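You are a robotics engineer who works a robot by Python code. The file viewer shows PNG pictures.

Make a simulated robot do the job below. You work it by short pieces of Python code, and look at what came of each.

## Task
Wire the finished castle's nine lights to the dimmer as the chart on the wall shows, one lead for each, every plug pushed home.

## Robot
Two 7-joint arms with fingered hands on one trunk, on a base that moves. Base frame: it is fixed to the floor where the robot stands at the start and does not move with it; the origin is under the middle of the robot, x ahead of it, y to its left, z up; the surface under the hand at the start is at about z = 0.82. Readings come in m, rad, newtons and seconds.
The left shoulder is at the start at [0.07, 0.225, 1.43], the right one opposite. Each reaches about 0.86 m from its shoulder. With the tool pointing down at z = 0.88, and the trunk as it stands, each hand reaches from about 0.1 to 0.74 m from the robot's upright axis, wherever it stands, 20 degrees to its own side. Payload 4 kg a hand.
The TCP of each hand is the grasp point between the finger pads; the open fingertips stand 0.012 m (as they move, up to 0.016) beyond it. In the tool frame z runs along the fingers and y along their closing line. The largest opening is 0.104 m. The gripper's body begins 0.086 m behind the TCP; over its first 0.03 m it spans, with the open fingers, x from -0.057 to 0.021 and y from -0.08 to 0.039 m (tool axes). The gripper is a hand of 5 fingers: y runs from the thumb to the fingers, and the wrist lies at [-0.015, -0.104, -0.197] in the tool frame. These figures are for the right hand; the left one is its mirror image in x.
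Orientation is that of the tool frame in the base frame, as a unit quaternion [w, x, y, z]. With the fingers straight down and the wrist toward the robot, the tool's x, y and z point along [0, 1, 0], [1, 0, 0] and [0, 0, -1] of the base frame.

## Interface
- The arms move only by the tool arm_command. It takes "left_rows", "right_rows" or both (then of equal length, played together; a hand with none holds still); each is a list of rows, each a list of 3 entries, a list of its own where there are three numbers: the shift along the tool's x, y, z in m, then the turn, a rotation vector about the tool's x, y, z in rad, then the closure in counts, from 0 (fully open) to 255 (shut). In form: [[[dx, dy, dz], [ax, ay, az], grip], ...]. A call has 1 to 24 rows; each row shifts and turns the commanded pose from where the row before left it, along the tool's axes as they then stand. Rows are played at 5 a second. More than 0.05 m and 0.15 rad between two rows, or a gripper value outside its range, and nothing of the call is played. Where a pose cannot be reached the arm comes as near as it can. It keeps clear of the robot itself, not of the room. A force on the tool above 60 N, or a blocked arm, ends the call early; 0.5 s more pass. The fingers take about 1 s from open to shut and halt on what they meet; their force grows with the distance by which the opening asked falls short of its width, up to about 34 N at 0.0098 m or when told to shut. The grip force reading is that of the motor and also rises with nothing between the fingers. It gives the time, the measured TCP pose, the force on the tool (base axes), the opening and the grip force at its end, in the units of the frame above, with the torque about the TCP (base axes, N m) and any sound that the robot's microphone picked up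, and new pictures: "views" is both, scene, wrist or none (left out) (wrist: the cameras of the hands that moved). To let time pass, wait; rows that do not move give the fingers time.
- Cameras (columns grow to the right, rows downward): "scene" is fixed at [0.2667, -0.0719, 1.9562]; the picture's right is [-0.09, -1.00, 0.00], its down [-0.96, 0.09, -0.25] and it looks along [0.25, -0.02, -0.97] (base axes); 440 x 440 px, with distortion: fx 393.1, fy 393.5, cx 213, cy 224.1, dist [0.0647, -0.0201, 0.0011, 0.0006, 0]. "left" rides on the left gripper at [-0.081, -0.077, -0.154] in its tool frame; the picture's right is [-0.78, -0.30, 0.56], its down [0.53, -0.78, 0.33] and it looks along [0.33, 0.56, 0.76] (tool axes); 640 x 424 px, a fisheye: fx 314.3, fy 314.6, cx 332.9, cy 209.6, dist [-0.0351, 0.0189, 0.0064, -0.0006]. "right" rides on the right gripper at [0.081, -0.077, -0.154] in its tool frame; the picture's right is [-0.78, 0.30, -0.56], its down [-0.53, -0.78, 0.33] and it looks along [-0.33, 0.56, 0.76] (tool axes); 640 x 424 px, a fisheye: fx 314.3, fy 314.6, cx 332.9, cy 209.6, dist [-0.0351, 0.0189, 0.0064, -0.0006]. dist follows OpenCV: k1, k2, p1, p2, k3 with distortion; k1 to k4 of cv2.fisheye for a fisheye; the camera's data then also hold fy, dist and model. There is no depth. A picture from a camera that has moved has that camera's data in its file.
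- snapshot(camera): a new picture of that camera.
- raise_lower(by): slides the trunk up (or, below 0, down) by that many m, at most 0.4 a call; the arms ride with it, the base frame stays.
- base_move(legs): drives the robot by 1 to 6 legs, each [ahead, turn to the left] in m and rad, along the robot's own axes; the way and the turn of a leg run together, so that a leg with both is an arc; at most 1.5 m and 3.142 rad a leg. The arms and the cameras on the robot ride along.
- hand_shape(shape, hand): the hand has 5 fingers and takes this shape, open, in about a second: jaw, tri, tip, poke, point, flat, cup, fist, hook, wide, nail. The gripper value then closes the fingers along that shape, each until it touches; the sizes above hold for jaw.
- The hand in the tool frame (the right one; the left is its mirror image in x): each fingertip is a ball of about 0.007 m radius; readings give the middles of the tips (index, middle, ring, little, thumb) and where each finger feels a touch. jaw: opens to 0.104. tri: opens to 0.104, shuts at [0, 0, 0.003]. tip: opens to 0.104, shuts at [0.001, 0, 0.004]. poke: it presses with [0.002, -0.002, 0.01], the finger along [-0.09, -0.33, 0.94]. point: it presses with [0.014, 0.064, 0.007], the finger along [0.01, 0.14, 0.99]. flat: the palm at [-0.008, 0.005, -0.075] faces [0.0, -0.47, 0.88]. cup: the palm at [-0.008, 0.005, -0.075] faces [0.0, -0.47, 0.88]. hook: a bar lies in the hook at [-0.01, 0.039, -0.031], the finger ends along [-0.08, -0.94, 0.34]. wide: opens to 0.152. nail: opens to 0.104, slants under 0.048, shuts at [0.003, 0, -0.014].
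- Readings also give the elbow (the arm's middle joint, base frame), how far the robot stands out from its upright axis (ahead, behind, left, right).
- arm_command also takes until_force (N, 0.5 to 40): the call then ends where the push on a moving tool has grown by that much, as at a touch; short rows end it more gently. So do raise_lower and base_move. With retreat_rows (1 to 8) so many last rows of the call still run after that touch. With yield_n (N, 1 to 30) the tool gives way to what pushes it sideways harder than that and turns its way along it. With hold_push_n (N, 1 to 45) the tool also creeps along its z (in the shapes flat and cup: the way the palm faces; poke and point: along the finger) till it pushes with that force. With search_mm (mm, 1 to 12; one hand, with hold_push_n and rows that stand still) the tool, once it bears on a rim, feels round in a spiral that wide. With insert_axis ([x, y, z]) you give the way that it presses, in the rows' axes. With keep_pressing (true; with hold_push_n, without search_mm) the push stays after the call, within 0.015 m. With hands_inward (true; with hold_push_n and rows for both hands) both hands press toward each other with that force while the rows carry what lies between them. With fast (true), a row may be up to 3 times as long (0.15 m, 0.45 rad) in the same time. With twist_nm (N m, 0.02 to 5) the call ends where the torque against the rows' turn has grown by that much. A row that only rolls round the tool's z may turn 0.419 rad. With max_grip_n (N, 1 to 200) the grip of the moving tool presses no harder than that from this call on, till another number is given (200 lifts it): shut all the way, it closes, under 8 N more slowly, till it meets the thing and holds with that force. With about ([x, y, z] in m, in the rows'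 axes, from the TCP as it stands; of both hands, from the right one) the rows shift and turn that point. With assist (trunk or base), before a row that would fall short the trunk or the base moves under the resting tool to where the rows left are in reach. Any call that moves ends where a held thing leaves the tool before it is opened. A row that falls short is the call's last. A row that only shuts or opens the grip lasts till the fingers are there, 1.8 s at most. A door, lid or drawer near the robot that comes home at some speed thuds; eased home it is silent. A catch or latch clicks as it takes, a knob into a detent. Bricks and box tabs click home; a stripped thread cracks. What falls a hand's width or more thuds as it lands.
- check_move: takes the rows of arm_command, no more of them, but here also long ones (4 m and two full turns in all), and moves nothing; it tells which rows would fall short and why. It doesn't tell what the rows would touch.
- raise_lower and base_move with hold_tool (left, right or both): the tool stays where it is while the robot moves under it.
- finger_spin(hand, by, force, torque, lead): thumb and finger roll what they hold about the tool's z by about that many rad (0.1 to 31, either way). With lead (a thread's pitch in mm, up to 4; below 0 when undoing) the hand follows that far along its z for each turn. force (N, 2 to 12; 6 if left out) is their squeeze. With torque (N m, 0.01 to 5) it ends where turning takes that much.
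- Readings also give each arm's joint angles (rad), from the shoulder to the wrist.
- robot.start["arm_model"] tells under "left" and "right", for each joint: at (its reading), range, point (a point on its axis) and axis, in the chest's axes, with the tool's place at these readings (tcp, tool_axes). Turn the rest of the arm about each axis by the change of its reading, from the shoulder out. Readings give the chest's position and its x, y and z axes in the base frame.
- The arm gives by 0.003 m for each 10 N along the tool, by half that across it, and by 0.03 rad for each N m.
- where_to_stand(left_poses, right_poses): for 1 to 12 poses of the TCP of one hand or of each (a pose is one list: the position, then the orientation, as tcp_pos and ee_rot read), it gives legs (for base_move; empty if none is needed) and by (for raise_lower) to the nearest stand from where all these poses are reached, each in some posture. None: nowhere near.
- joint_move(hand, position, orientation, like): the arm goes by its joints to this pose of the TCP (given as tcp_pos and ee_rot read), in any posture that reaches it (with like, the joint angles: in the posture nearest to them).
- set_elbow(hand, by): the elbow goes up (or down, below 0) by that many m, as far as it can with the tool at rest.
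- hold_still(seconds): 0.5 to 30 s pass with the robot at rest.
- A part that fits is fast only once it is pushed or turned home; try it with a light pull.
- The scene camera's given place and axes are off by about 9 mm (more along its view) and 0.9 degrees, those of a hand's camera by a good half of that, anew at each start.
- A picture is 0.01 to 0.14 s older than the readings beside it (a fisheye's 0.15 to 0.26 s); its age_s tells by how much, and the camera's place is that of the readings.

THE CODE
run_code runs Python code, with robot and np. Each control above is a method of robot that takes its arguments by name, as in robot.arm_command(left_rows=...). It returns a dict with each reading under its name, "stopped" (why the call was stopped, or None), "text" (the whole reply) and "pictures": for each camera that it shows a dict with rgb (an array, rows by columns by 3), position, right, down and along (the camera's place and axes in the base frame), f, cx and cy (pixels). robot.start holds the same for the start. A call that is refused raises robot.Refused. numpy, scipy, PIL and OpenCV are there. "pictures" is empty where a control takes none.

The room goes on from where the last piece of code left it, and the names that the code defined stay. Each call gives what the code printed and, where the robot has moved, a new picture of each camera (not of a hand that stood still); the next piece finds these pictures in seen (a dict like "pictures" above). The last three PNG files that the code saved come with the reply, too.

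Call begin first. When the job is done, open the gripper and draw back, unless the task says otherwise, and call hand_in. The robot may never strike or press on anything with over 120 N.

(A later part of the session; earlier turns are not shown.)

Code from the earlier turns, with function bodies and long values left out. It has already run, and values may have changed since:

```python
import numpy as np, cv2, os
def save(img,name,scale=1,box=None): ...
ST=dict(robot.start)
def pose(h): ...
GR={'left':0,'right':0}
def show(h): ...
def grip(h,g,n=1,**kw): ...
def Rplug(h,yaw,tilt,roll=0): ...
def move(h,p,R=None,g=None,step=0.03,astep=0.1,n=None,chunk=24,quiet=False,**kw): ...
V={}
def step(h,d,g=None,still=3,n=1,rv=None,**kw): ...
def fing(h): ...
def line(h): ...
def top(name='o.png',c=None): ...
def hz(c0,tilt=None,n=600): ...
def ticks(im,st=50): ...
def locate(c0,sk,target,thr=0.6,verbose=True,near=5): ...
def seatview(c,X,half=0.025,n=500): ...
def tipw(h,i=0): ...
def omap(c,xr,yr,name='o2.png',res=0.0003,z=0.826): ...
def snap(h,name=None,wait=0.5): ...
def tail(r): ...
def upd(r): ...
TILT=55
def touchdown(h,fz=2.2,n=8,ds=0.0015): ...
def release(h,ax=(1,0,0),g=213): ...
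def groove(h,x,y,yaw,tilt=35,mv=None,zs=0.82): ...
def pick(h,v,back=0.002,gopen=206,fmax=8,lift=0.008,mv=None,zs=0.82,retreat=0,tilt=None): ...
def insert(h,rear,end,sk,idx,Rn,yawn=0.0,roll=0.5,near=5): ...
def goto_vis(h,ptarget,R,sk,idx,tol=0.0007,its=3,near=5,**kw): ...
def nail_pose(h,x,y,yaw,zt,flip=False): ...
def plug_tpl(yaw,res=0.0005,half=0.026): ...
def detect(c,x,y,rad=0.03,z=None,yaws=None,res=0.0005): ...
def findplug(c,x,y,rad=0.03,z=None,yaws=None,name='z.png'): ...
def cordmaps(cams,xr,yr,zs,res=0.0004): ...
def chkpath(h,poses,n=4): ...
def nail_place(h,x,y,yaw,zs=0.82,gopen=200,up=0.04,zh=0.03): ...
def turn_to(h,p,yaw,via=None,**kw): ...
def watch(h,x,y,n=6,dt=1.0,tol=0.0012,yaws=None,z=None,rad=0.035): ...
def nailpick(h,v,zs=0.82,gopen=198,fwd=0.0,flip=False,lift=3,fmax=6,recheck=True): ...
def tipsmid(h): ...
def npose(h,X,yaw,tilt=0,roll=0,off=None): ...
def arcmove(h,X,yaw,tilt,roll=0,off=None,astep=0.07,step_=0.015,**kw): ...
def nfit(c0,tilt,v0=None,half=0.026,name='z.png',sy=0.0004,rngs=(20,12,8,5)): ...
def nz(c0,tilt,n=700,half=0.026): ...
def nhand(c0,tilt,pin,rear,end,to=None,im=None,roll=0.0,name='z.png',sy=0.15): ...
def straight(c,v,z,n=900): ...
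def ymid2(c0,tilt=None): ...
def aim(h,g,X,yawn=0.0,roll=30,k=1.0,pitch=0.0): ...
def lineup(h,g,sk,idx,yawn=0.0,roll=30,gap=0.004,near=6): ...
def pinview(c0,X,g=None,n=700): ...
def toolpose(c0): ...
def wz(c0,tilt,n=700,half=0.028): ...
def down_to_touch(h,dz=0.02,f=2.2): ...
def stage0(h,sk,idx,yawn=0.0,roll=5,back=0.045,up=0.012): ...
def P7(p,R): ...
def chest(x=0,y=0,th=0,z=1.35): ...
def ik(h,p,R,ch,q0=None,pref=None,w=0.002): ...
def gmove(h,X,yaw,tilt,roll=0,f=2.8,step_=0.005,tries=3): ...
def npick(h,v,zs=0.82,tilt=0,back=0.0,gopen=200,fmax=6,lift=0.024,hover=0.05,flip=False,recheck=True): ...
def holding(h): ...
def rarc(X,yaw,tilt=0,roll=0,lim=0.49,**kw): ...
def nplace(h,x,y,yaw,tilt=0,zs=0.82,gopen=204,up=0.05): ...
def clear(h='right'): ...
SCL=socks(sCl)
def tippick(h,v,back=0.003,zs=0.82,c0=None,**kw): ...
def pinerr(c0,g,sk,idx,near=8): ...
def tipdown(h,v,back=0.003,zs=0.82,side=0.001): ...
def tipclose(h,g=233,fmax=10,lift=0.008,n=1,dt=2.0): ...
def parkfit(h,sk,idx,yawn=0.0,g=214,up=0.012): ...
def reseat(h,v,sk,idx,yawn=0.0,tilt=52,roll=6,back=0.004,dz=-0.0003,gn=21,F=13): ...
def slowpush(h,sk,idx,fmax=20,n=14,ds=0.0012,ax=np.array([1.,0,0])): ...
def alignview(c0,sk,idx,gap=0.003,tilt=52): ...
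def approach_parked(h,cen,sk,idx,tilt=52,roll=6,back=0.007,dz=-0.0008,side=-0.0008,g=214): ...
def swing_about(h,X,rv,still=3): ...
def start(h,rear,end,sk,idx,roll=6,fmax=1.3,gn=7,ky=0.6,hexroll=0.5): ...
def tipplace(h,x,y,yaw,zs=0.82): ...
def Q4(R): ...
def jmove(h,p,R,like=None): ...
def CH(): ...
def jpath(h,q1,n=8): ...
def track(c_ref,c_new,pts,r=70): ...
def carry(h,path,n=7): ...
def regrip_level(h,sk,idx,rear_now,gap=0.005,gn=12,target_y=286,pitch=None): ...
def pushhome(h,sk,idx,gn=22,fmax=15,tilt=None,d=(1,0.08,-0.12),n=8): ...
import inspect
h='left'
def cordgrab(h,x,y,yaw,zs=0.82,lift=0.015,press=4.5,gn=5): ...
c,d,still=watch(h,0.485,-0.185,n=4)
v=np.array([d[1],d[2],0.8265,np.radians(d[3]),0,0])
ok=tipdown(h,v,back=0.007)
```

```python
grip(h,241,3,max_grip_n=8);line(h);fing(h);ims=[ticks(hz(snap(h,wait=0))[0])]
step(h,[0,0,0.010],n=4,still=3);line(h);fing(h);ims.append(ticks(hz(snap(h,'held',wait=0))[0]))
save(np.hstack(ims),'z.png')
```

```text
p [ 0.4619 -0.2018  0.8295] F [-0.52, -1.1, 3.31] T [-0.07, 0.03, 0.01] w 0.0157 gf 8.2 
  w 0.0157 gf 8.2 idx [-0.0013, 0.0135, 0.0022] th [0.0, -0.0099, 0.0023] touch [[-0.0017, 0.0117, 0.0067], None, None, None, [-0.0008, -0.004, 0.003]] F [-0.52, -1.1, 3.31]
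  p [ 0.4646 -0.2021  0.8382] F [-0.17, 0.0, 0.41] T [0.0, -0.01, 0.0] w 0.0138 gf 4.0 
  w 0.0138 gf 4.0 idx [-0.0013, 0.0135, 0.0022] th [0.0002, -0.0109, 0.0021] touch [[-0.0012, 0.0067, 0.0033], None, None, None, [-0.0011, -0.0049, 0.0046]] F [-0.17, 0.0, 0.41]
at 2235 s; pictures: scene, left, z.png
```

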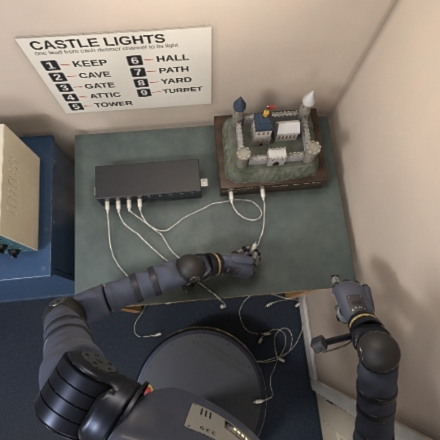

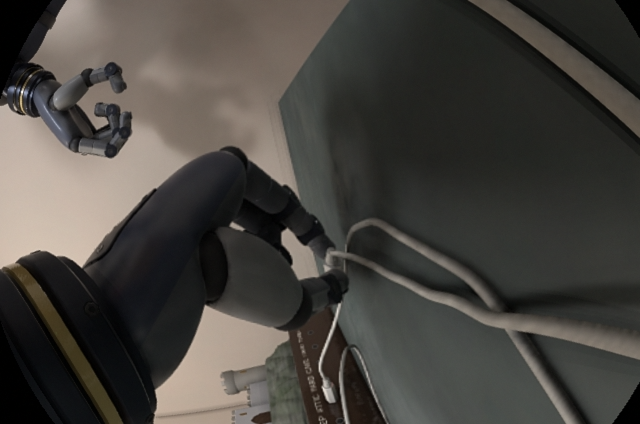

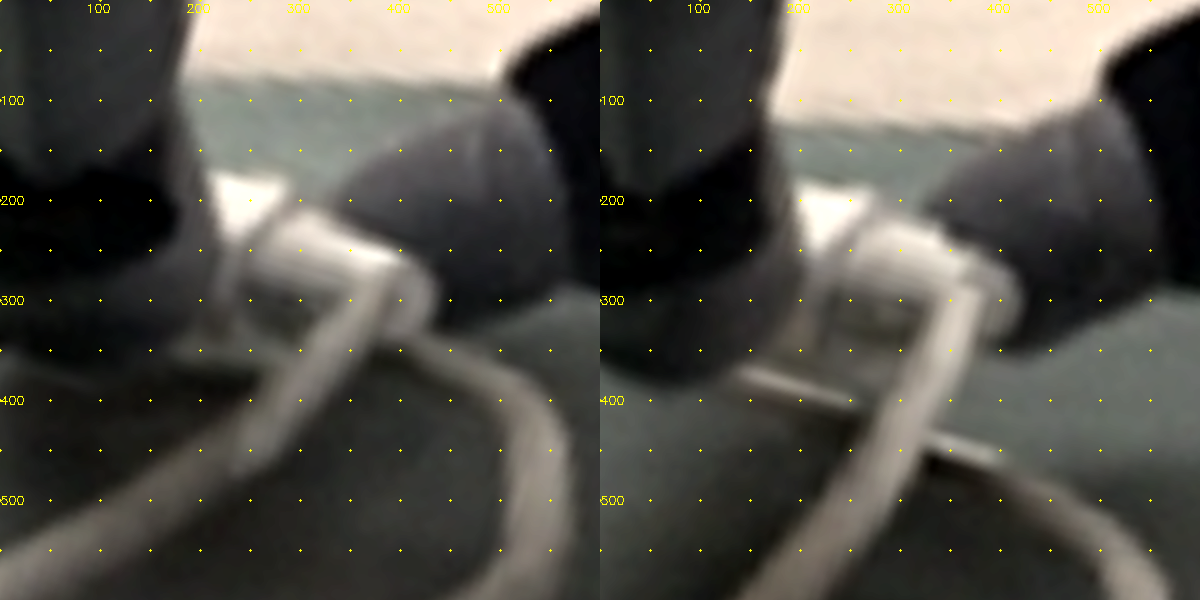

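```python
ref=V['held']
carry(h,[([0.475,-0.2,0.875],Rplug(h,-32,50,10)),([0.54,-0.21,0.885],Rplug(h,-10,50,8)),(SCL[2]+[-0.055,0,0.012],Rplug(h,0,TILT,0))])
```

```text
w 0.0121 gf 3.5 idx [-0.0013, 0.0135, 0.0022] th [-0.0001, -0.011, 0.0033] touch [[-0.0023, 0.0077, 0.0031], None, None, None, [-0.0014, -0.0043, 0.0039]] F [0.05, 0.0, -0.33]
[0.157, 0.206, -0.422, 1.679, -0.171, -0.696, -0.693]
at 2243 s; pictures: scene, left, z.png
```

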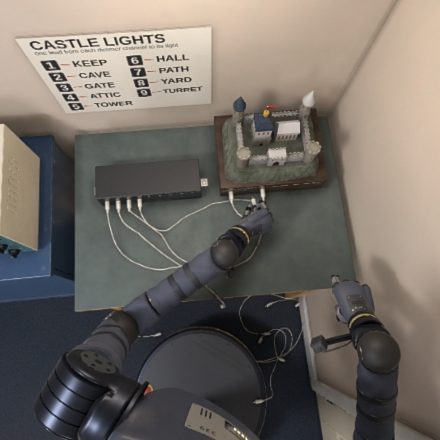

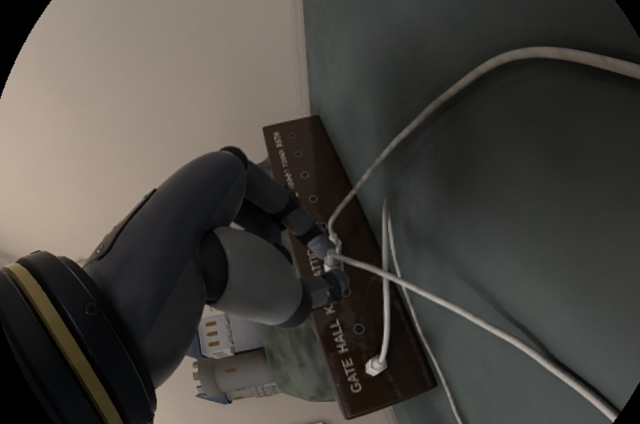

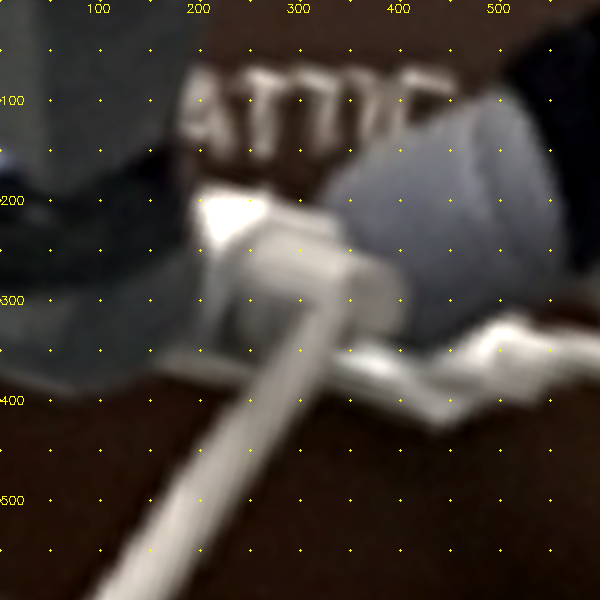

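```python
res=start(h,(287,292),(367,303),SCL,2,roll=0);print(res)
```

```text
track [(3, 4, 0.95), (4, 9, 0.94)]
centre [12.8 -1.4 -3.7] yaw,pitch [ 1.7 -1.2] pin [34.1 -0.7 -4.1] axis above tips -1.4, centre ahead of tips 10.2
  track [(0, 1, 0.89), (-2, -5, 0.87)]
  err mm [ 2.1 -0.9  0.7]
  err mm [ 0.4  0.4 -0.2]
  p [ 0.6051 -0.2174  0.8653] F [0.14, -0.15, -0.04] T [0.0, 0.02, -0.01] w 0.0097 gf 3.0 
  p [ 0.6071 -0.2181  0.8654] F [0.16, 0.09, -0.09] T [-0.05, 0.01, 0.01] w 0.0097 gf 3.3 
  p [ 0.6074 -0.2177  0.8657] F [-0.19, 0.38, -0.28] T [0.02, 0.03, 0.01] w 0.0097 gf 3.7 
  p [ 0.6092 -0.2175  0.8649] F [-1.33, -0.19, 0.01] T [-0.02, 0.03, 0.0] w 0.0097 gf 3.3 
force pin past first touch (mm) [3.2 0.1 0.3]
  ideal rear,end [[250.0, 297.0], [324.0, 313.0]] TCP-socket [-31.    0.4   3.7]
force
at 2258 s; pictures: scene, left, f.png, z.png
```

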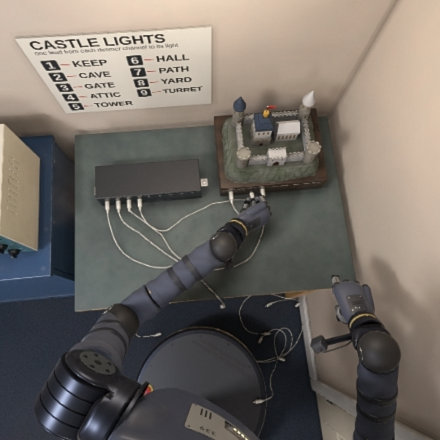

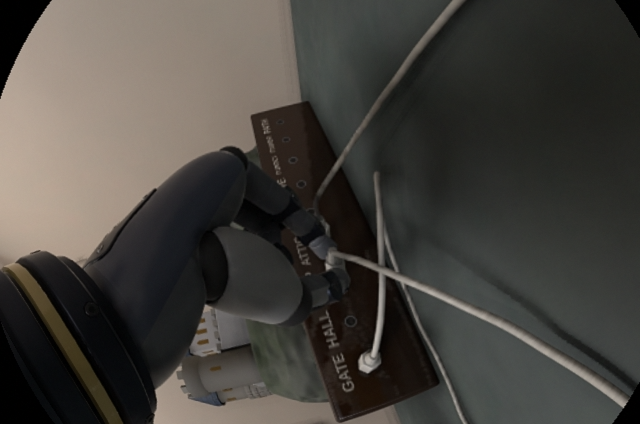

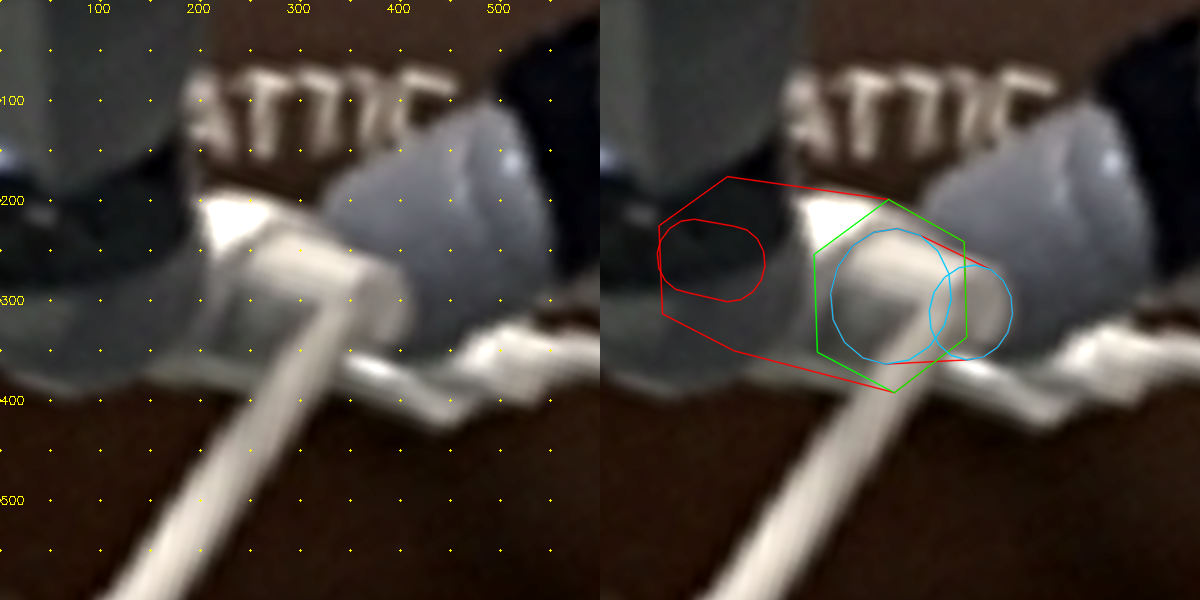

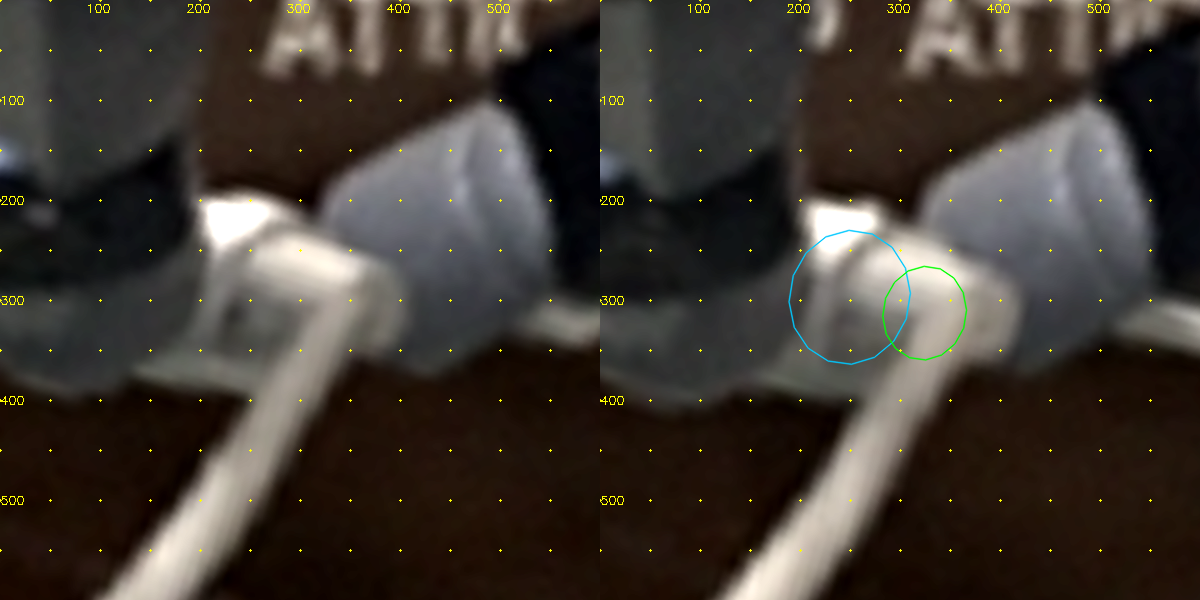

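```python
def pushwatch(h,sk,idx,pts,gn=10,fmax=9.5,n=8,ds=0.0012,d=(1,0,-0.05),sink=16):
    d=np.array(d,float);ref=snap(h,wait=0);ims=[alignview(ref,sk,idx,0.0068,TILT)];ok=False
    grip(h,255,3,max_grip_n=gn);line(h)
    for i in range(n):
        step(h,d*ds,still=2);line(h);ok='snap' in ST['heard']
        c=snap(h,'s7',wait=0)
        if ok or ST['stopped'] or ST[h+'_mean force'][0]<-fmax: break
        q=track(ref,c,pts,r=45);dy=(q[0][1]-pts[0][1])-0.2*(q[0][0]-pts[0][0])
        if abs(dy)>sink: print('  shifted',dy);break
    ims.append(alignview(c,sk,idx,0 if ok else 0.0055,TILT));save(np.hstack(ims),'z.png');print('snap',ok);return ok
ok=pushwatch(h,SCL,2,[(298,303),(378,318)],gn=10,fmax=9,n=9)
```

```text
ideal rear,end [[281.0, 303.0], [358.0, 319.0]] TCP-socket [-30.4   0.4   3.6]
  p [ 0.6099 -0.2181  0.8657] F [-1.22, 0.15, 0.08] T [0.0, 0.0, 0.0] w 0.0102 gf 4.5 
  p [ 0.6108 -0.2171  0.8645] F [-1.56, -0.41, 0.05] T [-0.01, 0.01, 0.0] w 0.0101 gf 4.6 
  track [(-2, 2, 0.98), (-5, 3, 0.99)]
  p [ 0.6109 -0.2177  0.8649] F [-2.79, 0.07, 0.12] T [-0.02, 0.0, -0.01] w 0.0087 gf 9.8 
  track [(8, 6, 0.92), (3, 7, 0.99)]
  p [ 0.6117 -0.2168  0.8651] F [-3.87, -0.58, 0.66] T [0.01, -0.01, -0.03] w 0.0097 gf 10.5 
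  track [(12, 7, 0.91), (8, 11, 0.99)]
  p [ 0.6119 -0.2171  0.8654] F [-4.11, -0.06, 0.7] T [0.01, -0.01, -0.01] w 0.0097 gf 10.1 
  track [(13, 7, 0.91), (9, 10, 0.96)]
  p [ 0.6127 -0.2165  0.866 ] F [-4.23, -0.03, 0.56] T [0.02, -0.02, -0.01] w 0.0097 gf 9.9 
  track [(15, 7, 0.92), (11, 10, 0.97)]
  p [ 0.6132 -0.2162  0.8657] F [-5.71, -0.34, 0.22] T [-0.02, 0.0, -0.05] w 0.0097 gf 9.7 
  track [(16, 9, 0.89), (12, 13, 0.97)]
  p [ 0.6146 -0.2181  0.8656] F [-6.42, -0.37, 0.65] T [0.01, -0.01, -0.03] w 0.0098 gf 10.0 
  track [(19, 8, 0.93), (17, 10, 0.98)]
  p [ 0.615  -0.2183  0.8654] F [-7.18, -0.64, 0.36] T [-0.03, 0.01, -0.01] w 0.0103 gf 9.7 
  track [(21, 10, 0.94), (19, 14, 0.98)]
  p [ 0.6158 -0.2185  0.8659] F [-8.46, 0.05, 0.63] T [0.01, 0.08, -0.01] w 0.0103 gf 10.5 
  track [(25, 13, 0.94), (26, 16, 0.99)]
  ideal rear,end [[311.0, 314.0], [392.0, 332.0]] TCP-socket [-24.4   0.    3.8]
snap False
at 2275 s; pictures: scene, left, z.png
```

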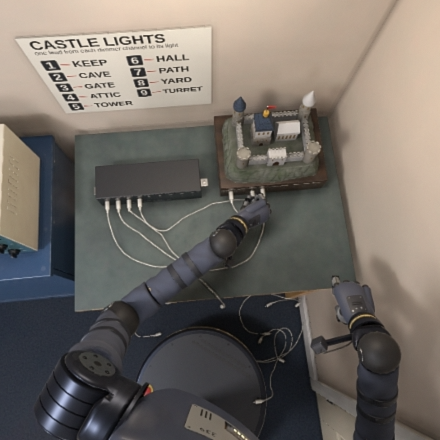

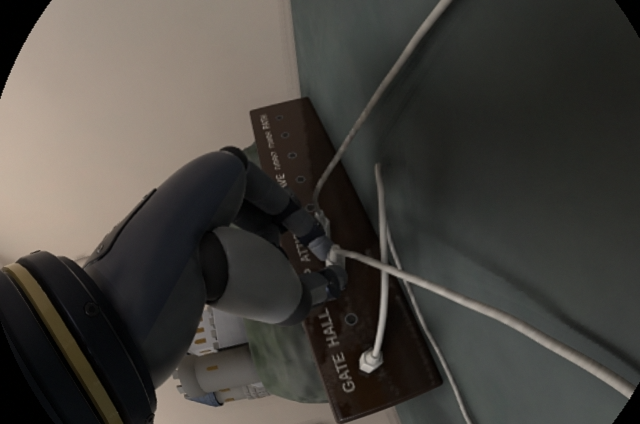

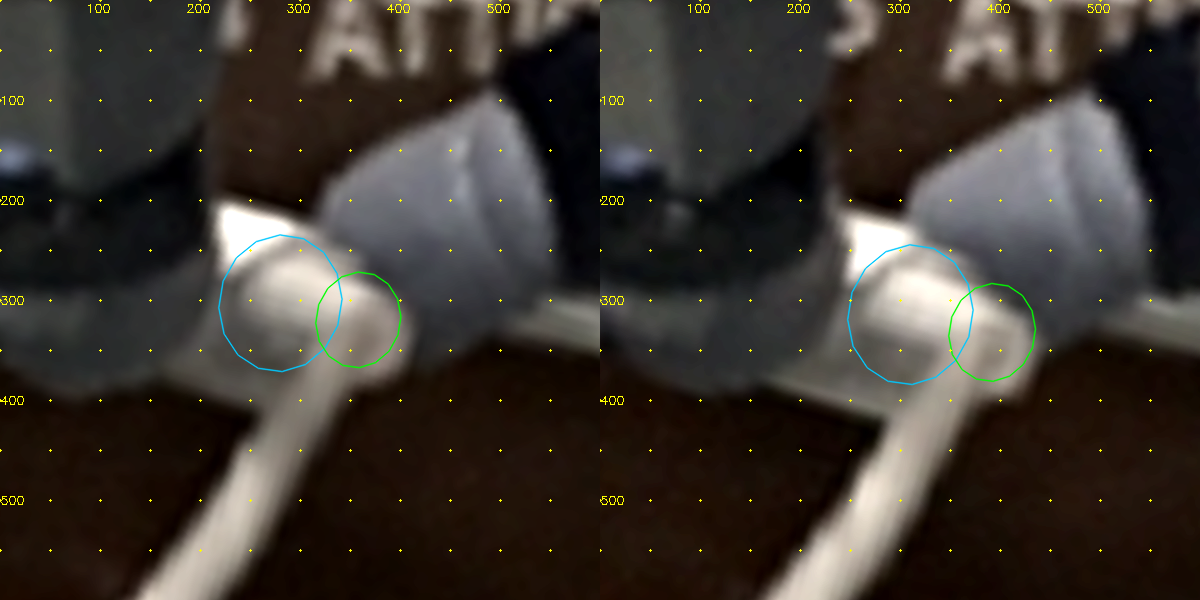

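```python
ok=pushwatch(h,SCL,2,[(318,328),(395,348)],gn=12,fmax=11.5,n=6,d=(1,0,0.03),sink=14)
```

```text
ideal rear,end [[321.0, 317.0], [404.0, 335.0]] TCP-socket [-24.2  -0.    3.8]
  p [ 0.6197 -0.2188  0.868 ] F [-6.21, -1.04, 1.88] T [-0.02, 0.03, 0.0] w 0.0088 gf 5.2 
  p [ 0.6195 -0.2193  0.8686] F [-3.03, -1.77, 4.13] T [-0.03, 0.03, -0.02] w 0.0072 gf 5.0 
  track [(44, -45, 0.06), (-43, 44, 0.52)]
  p [ 0.6203 -0.2187  0.8685] F [-3.31, -1.56, 4.22] T [0.0, -0.01, -0.03] w 0.0073 gf 4.8 
  track [(44, -45, 0.09), (-40, 44, 0.53)]
  p [ 0.6231 -0.218   0.868 ] F [-2.9, -1.77, 4.34] T [0.05, -0.03, -0.01] w 0.0073 gf 4.5 
  track [(44, -45, 0.09), (-21, 44, 0.46)]
  p [ 0.6234 -0.2182  0.8678] F [-3.81, -1.96, 5.21] T [-0.05, 0.01, -0.02] w 0.0077 gf 4.8 
  track [(44, -45, 0.07), (-28, 44, 0.52)]
  p [ 0.624  -0.2199  0.8677] F [-4.11, -0.82, 5.66] T [-0.02, 0.01, -0.01] w 0.0077 gf 4.6 
  track [(44, -45, 0.09), (-19, 44, 0.53)]
  p [ 0.626  -0.2182  0.8692] F [-4.1, -1.58, 5.18] T [0.0, 0.01, 0.0] w 0.0077 gf 5.0 
  track [(44, -45, 0.08), (43, -42, 0.54)]
  ideal rear,end [[374.0, 389.0], [463.0, 412.0]] TCP-socket [-14.9  -0.8   7.1]
snap False
at 2288 s; pictures: scene, left, z.png
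```

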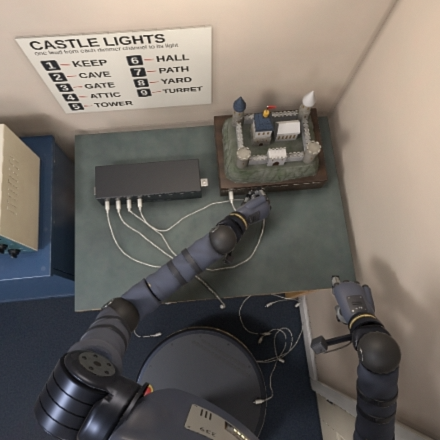

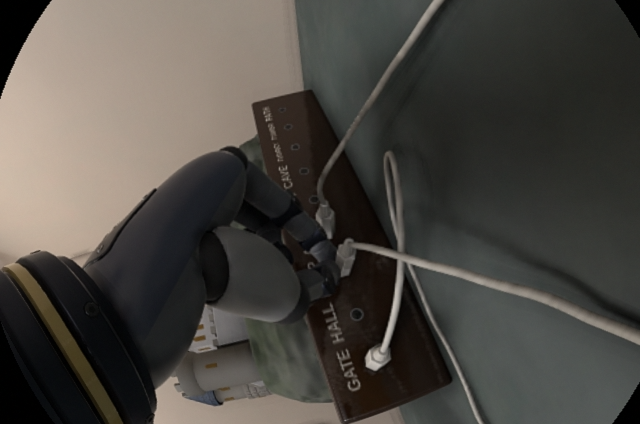

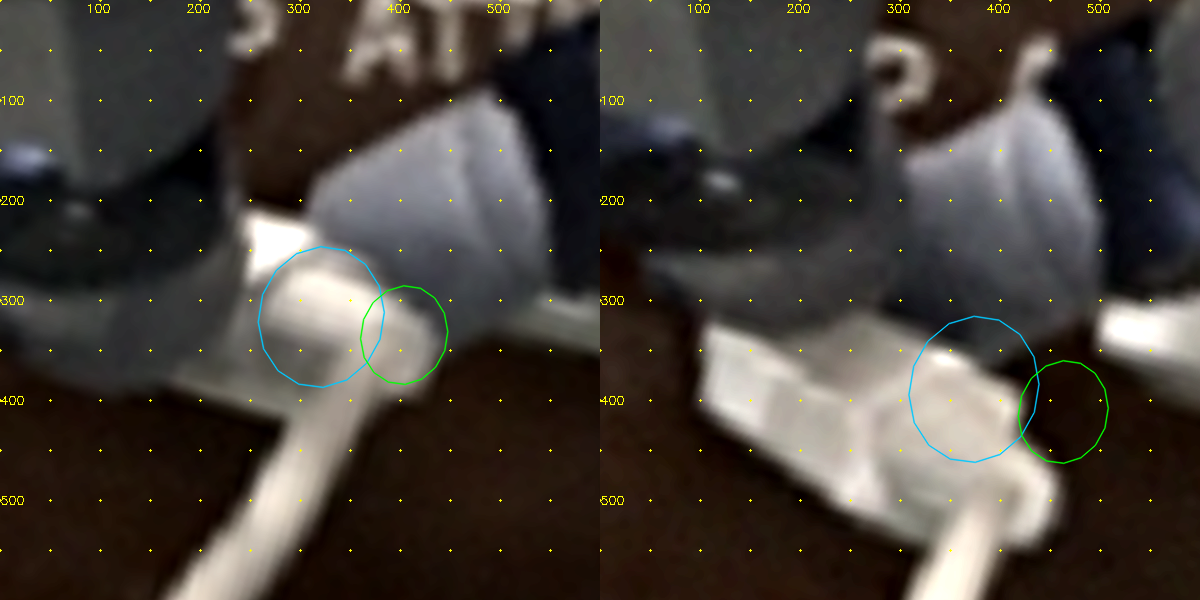

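```python
step(h,[-0.004,0.001,0.006],n=3,still=2);line(h)
step(h,[-0.004,0,0.004],g=212,n=2,still=3);line(h)
c=snap(h,'s8');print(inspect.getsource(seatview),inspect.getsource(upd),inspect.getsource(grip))
save(np.hstack([alignview(c,SCL,2,0,TILT)]),'z.png');save(c['rgb'][170:390,240:460],'n.png',4)
```

```text
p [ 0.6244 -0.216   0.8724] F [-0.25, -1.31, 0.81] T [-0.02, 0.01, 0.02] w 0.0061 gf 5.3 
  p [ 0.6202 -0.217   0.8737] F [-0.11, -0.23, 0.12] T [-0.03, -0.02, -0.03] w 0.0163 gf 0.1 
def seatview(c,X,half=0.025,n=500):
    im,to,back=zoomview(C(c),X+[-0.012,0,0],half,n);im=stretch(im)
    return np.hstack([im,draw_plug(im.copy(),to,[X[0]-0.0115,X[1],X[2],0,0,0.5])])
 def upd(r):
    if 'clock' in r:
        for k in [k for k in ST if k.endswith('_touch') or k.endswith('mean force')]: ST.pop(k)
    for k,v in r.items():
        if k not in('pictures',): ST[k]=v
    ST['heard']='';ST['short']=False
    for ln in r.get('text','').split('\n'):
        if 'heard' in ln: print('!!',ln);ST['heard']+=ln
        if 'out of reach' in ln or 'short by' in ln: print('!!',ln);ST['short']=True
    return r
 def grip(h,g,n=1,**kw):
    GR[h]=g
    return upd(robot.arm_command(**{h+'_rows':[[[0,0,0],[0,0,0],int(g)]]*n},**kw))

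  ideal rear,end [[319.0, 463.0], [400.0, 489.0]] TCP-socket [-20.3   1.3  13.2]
at 2295 s; pictures: scene, left, z.png, n.png
```

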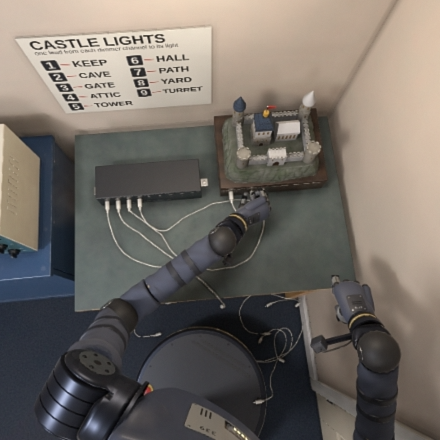

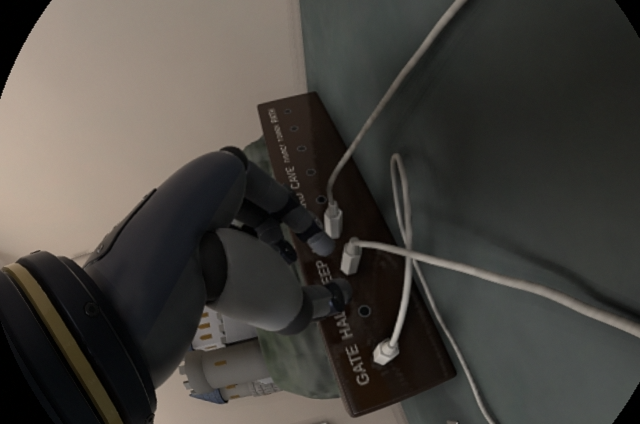

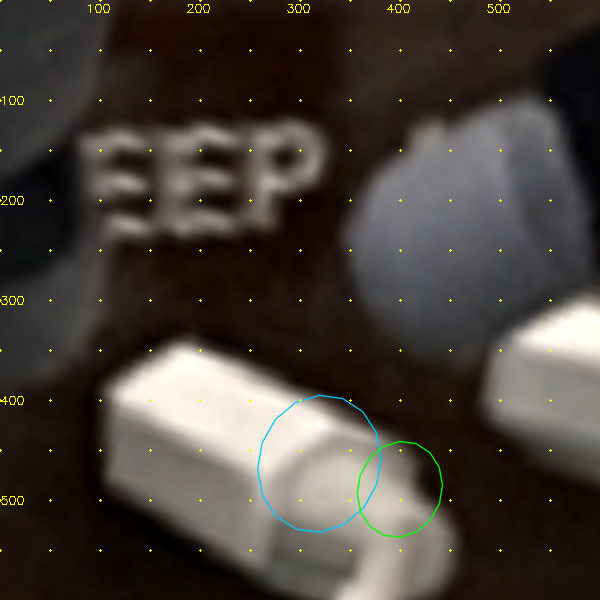

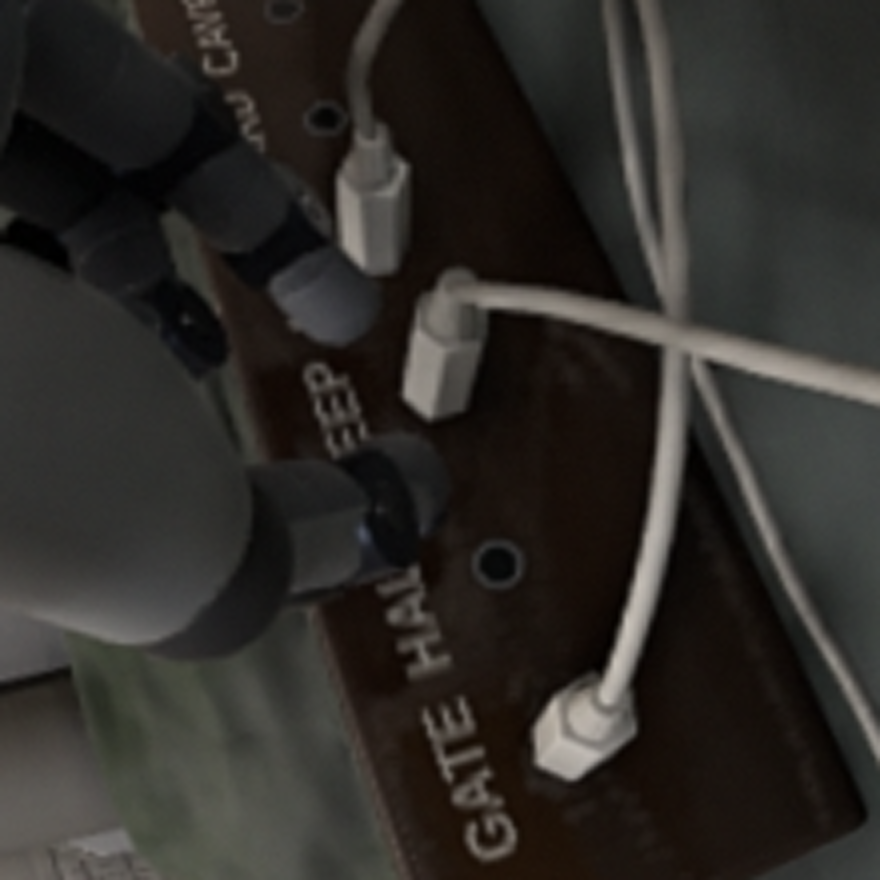

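```python
def goto_rel(h,sk,idx,rel,g=None,its=2,tol=0.0008,n=4):
    for i in range(its+1):
        c=snap(h,'s5',wait=0);p,Rm=locate(c,sk,idx,near=8,verbose=False);e=np.array(rel)-(p-sk[idx])
        if np.abs(e).max()<tol or i==its: break
        step(h,e,g=g,n=max(1,int(np.linalg.norm(e)/0.003)),still=3);line(h)
    return c
step(h,[-0.003,0,0],g=209,still=2)
c=goto_rel(h,SCL,2,[-0.0245,0.0008,-0.0003])
save(alignview(c,SCL,2,0.0025,TILT),'z.png')
```

```text
p [ 0.6155 -0.2184  0.8612] F [-0.17, -0.1, 0.0] T [0.02, 0.0, 0.0] w 0.0163 gf 0.1 
  p [ 0.6164 -0.2169  0.8609] F [0.16, 0.11, 0.04] T [0.01, -0.03, 0.02] w 0.0163 gf 0.0 
  ideal rear,end [[306.0, 229.0], [386.0, 243.0]] TCP-socket [-24.    1.1  -1. ]
at 2303 s; pictures: scene, left, z.png
```

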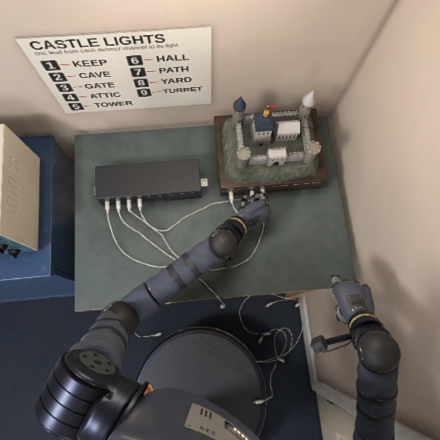

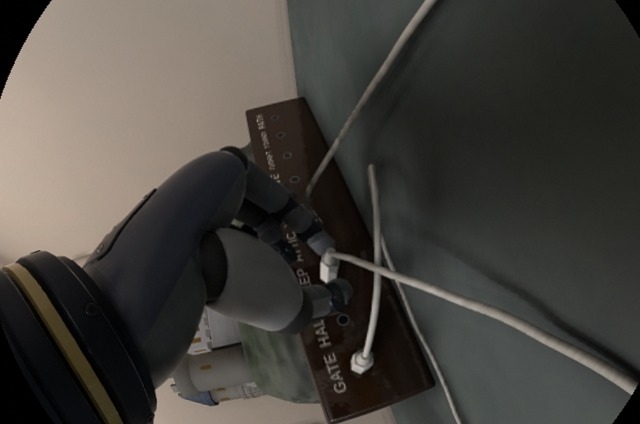

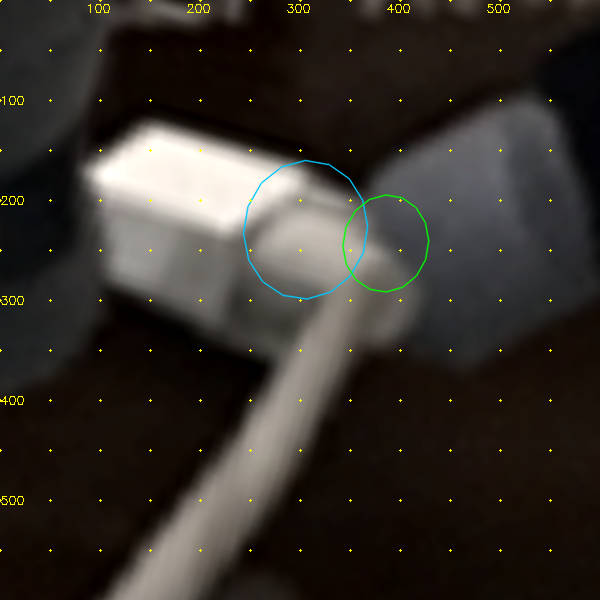

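```python
def pushwatch(h,sk,idx,pts,fmax=11,n=10,ds=0.0012,d=(1,0,-0.03),sink=18,gap=0.0068):
    d=np.array(d,float);ref=snap(h,wait=0);ims=[alignview(ref,sk,idx,gap,TILT)];ok=False
    for i in range(n):
        step(h,d*ds,still=2);line(h);ok='snap' in ST['heard']
        c=snap(h,'s7',wait=0)
        if ok or ST['stopped'] or ST[h+'_mean force'][0]<-fmax or abs(ST[h+'_mean force'][2])>2.6: break
        q=track(ref,c,pts,r=45);dy=(q[0][1]-pts[0][1])-0.2*(q[0][0]-pts[0][0])
        if abs(dy)>sink: print('  shifted',dy);break
    ims.append(alignview(c,sk,idx,0 if ok else gap-0.001,TILT));save(np.hstack(ims),'z.png');print('snap',ok);return ok
grip(h,255,5,max_grip_n=16);line(h);fing(h)
step(h,[0,0,0.002],n=2,still=3);line(h)
if holding(h): ok=pushwatch(h,SCL,2,[(305,275),(382,292)],gap=0.0025)
```

```text
p [ 0.6166 -0.2171  0.8605] F [0.4, -1.09, 0.25] T [-0.01, -0.02, -0.03] w 0.006 gf 16.2 
  w 0.006 gf 16.2 idx [-0.0016, 0.0104, 0.0051] th [-0.0005, -0.0104, 0.0017] touch [[0.0002, 0.0062, 0.0042], None, None, None, [-0.0002, -0.0052, 0.0033]] F [0.4, -1.09, 0.25]
  p [ 0.6166 -0.2173  0.8616] F [-0.53, -1.88, -1.03] T [-0.03, 0.03, -0.09] w 0.006 gf 16.0 
  ideal rear,end [[304.0, 252.0], [385.0, 267.0]] TCP-socket [-23.9   0.9   0.3]
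  p [ 0.6164 -0.2176  0.8628] F [-2.03, -1.68, -1.13] T [-0.02, 0.02, -0.06] w 0.006 gf 16.2 
  track [(1, 1, 0.99), (3, -2, 0.99)]
  p [ 0.6167 -0.2178  0.8627] F [-3.06, -1.53, -1.24] T [0.0, 0.06, -0.04] w 0.006 gf 15.7 
  track [(1, 2, 0.98), (5, 2, 0.98)]
  p [ 0.6167 -0.218   0.8614] F [-5.39, -1.22, -0.84] T [0.02, 0.04, -0.05] w 0.0061 gf 16.6 
  track [(7, 7, 0.97), (11, 4, 0.97)]
  p [ 0.6168 -0.2181  0.8614] F [-5.95, -1.0, -0.81] T [0.01, 0.0, -0.04] w 0.0061 gf 16.0 
  track [(7, 8, 0.96), (12, 5, 0.96)]
  p [ 0.617  -0.2181  0.8616] F [-6.69, -1.4, -0.91] T [0.01, 0.0, -0.01] w 0.0061 gf 16.0 
  track [(10, 9, 0.95), (15, 6, 0.94)]
  p [ 0.6179 -0.2181  0.863 ] F [-8.01, -1.51, -0.59] T [-0.03, 0.06, -0.05] w 0.0061 gf 15.9 
  track [(13, 9, 0.96), (17, 6, 0.96)]
  p [ 0.6198 -0.2179  0.8629] F [-7.83, -1.31, -1.04] T [-0.04, 0.03, -0.04] w 0.006 gf 15.9 
  track [(7, 8, 0.94), (10, 4, 0.94)]
!! heard: snap
  p [ 0.6224 -0.2178  0.8629] F [-7.5, -1.81, -1.74] T [0.01, 0.04, -0.04] w 0.006 gf 16.1 
  ideal rear,end [[303.0, 280.0], [384.0, 297.0]] TCP-socket [-19.1  -0.3   1.7]
snap True
at 2321 s; pictures: scene, left, z.png
```

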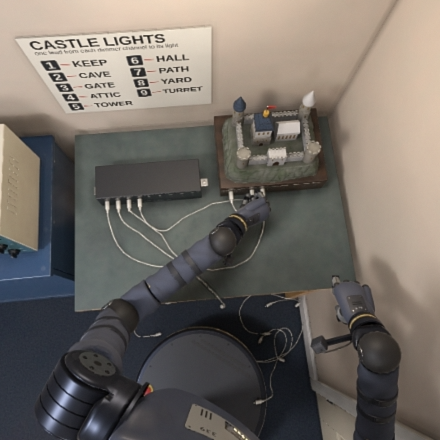

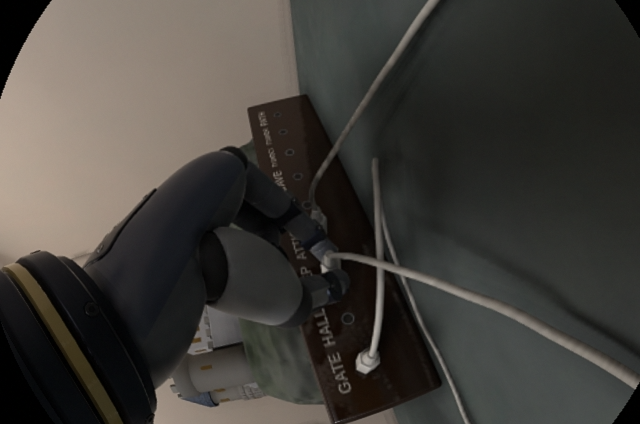

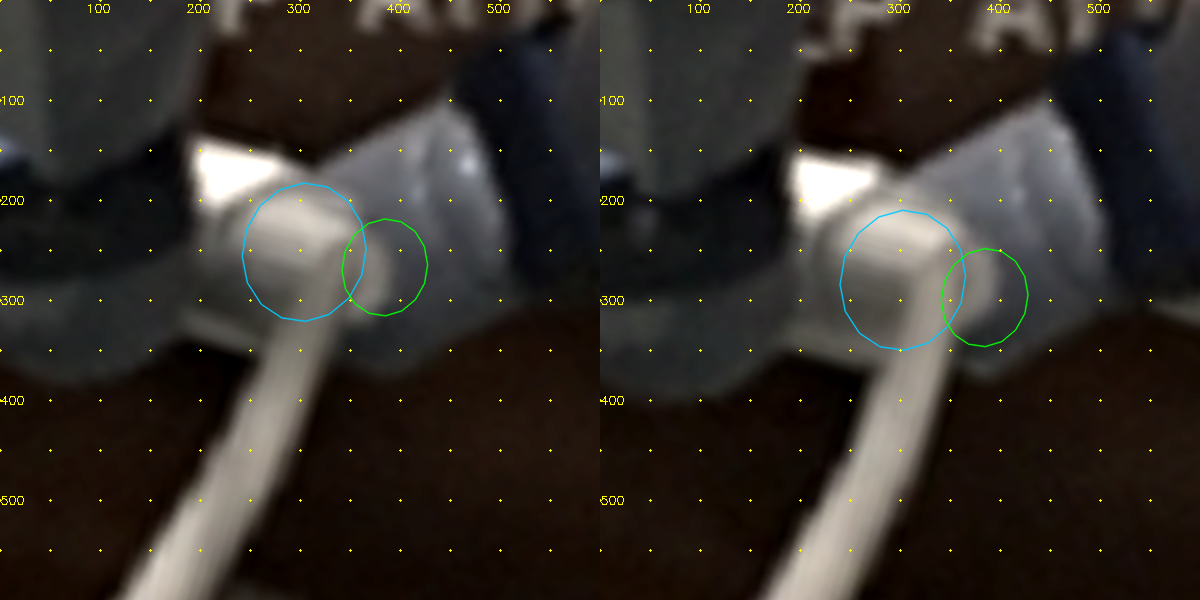

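```python
step(h,[-0.004,-0.0005,0],n=2,still=2);line(h)
print('pull',release(h,g=212))
move(h,pose(h)[0]+[-0.03,0,0.02],step=0.015,quiet=True)
c=snap(h,'s9');save(np.hstack([seatview(c,SCL[2])]),'z.png')
move(h,[0.47,0.0,0.95],Rplug(h,-40,30,10),step=0.035,astep=0.12)
c=snap(h,'N1');top()
```

```text
p [ 0.6221 -0.2177  0.8628] F [-3.1, -1.52, -1.35] T [0.01, 0.05, -0.04] w 0.0061 gf 15.8 
  p [ 0.6206 -0.2174  0.863 ] F [1.49, -2.4, -1.2] T [-0.03, 0.01, -0.03] w 0.006 gf 16.1 
  p [ 0.6205 -0.2175  0.8628] F [2.33, -1.83, -0.74] T [-0.02, 0.01, -0.03] w 0.0059 gf 15.8 
  p [ 0.6182 -0.2167  0.8631] F [0.27, -0.38, -0.15] T [0.0, 0.0, 0.03] w 0.018 gf 0.0 
left t=2331.7 p [ 0.6151 -0.2186  0.8927] F [-0.6 -0.3 -0.5] w 0.018 gf 0.0 elb [0.3084 0.153  0.9768] out [0.651, 0.27, 0.374, 0.412] stop None
pull 2.33
left t=2336.6 p [0.4705 0.001  0.9496] F [ 0.1  0.  -0.2] w 0.018 gf 0.1 elb [0.3701 0.4057 1.1985] out [0.513, 0.27, 0.622, 0.411] stop None
at 2338 s; pictures: scene, left, z.png, o.png
```

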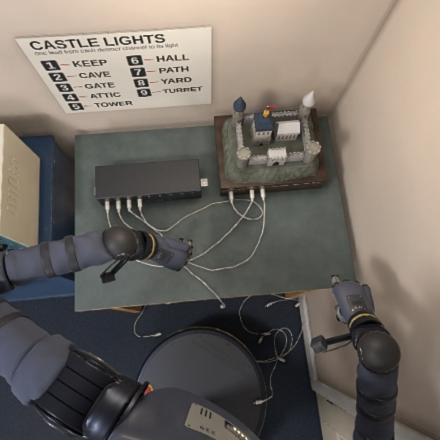

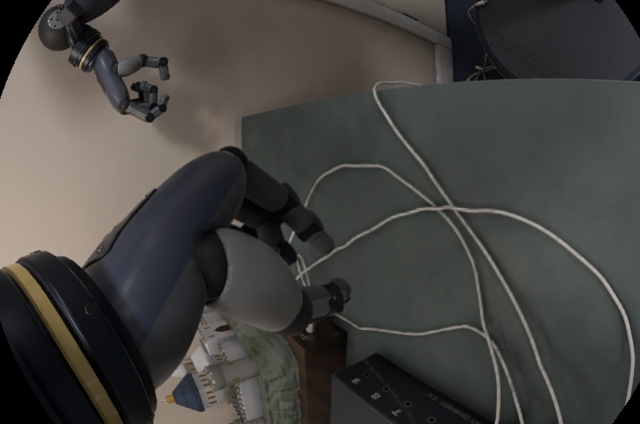

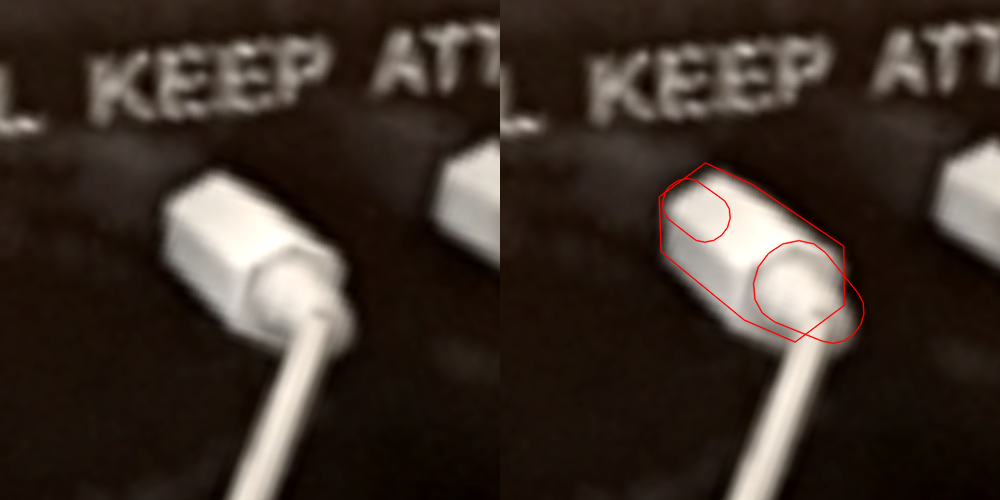

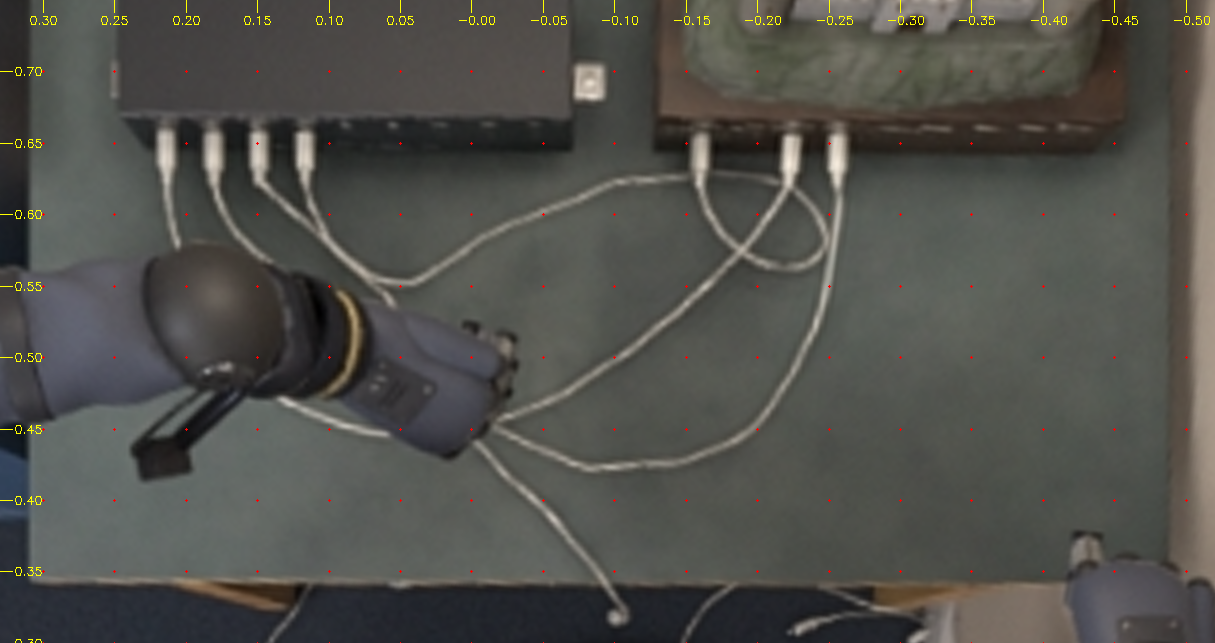

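```python
omap(V['N1'],(0.32,0.52),(-0.14,0.08),res=0.0003,z=0.822)
print(chkpath(h,[([0.38,-0.05,0.90],Rplug(h,41,0,0)),([0.38,-0.05,0.815],Rplug(h,41,0,0)),([0.37,-0.04,1.02],Rplug(h,41,0,0)),([0.55,-0.04,1.02],Rplug(h,20,0,0))]))
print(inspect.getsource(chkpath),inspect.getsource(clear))
```

```text
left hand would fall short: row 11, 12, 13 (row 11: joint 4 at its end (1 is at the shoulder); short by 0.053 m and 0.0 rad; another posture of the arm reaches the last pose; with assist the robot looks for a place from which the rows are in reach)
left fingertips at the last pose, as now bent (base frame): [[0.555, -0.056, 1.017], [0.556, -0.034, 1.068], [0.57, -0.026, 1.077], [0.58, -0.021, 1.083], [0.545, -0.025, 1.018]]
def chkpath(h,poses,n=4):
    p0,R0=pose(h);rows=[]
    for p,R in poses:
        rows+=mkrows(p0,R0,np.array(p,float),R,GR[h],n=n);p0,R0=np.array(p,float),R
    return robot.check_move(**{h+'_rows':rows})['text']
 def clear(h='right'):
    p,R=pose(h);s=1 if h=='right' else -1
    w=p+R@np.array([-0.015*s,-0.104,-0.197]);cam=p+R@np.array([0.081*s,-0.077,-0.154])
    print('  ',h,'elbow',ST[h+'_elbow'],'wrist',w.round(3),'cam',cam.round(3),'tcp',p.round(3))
at 2341 s; pictures: scene, o2.png
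```

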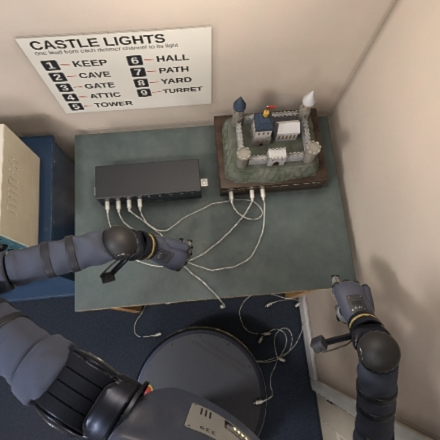

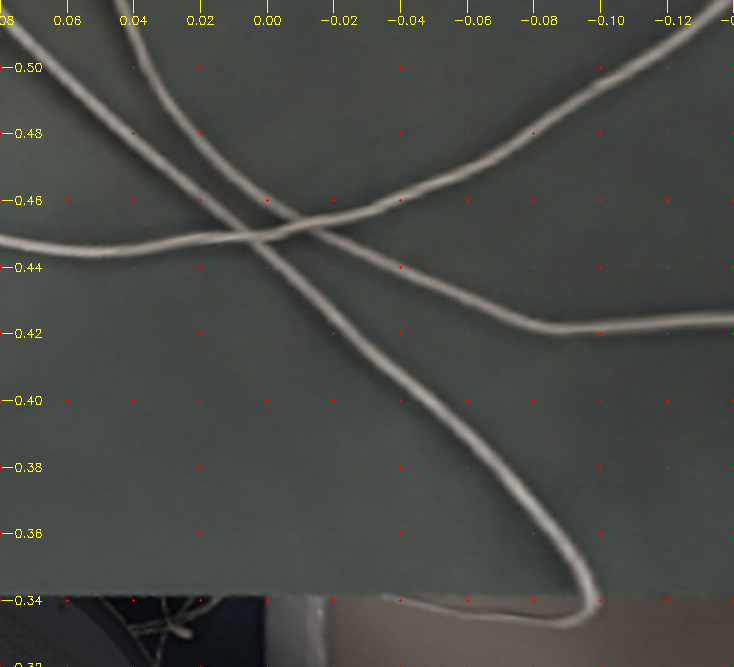

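```python
upd(robot.raise_lower(by=0.12))
upd(robot.hand_shape(shape='nail',hand=h));GR[h]=218
arcmove(h,[0.40,-0.05,0.90],20,0,astep=0.12,step_=0.025);show(h)
cordgrab(h,0.3665,-0.080,38,press=3.5);clear(h)
```

```text
left t=2349.9 p [ 0.4032 -0.0491  0.8847] F [0.3 0.  0.4] w 0.0155 gf 0.0 elb [0.2138 0.3121 1.1214] out [0.513, 0.27, 0.455, 0.412] stop None
  p [ 0.371  -0.0787  0.813 ] F [0.12, -0.64, 1.54] T [-0.03, -0.04, -0.01] w 0.0157 gf 0.1 
  touch [[-0.0054, 0.0138, -0.0073], None, None, None, None]
[ 0.3783 -0.0926  0.8263] [ 0.3596 -0.0688  0.8278]
  w 0.0 gf 4.9 idx [-0.0042, 0.0052, -0.0123] th [-0.0035, -0.0094, -0.0143] touch [[-0.0071, 0.0082, -0.0067], None, None, None, None] F [0.91, -0.4, 3.14]
  w 0.0 gf 5.1 idx [-0.0046, 0.0045, -0.0132] th [-0.0025, -0.0092, -0.0155] touch None F [0.1, 0.19, -0.12]
   left elbow [0.1431, 0.26, 1.0987] wrist [0.318 0.013 1.023] cam [ 0.259 -0.067  0.979] tcp [ 0.37  -0.077  0.826]
at 2361 s; pictures: scene, right, left, n.png
```

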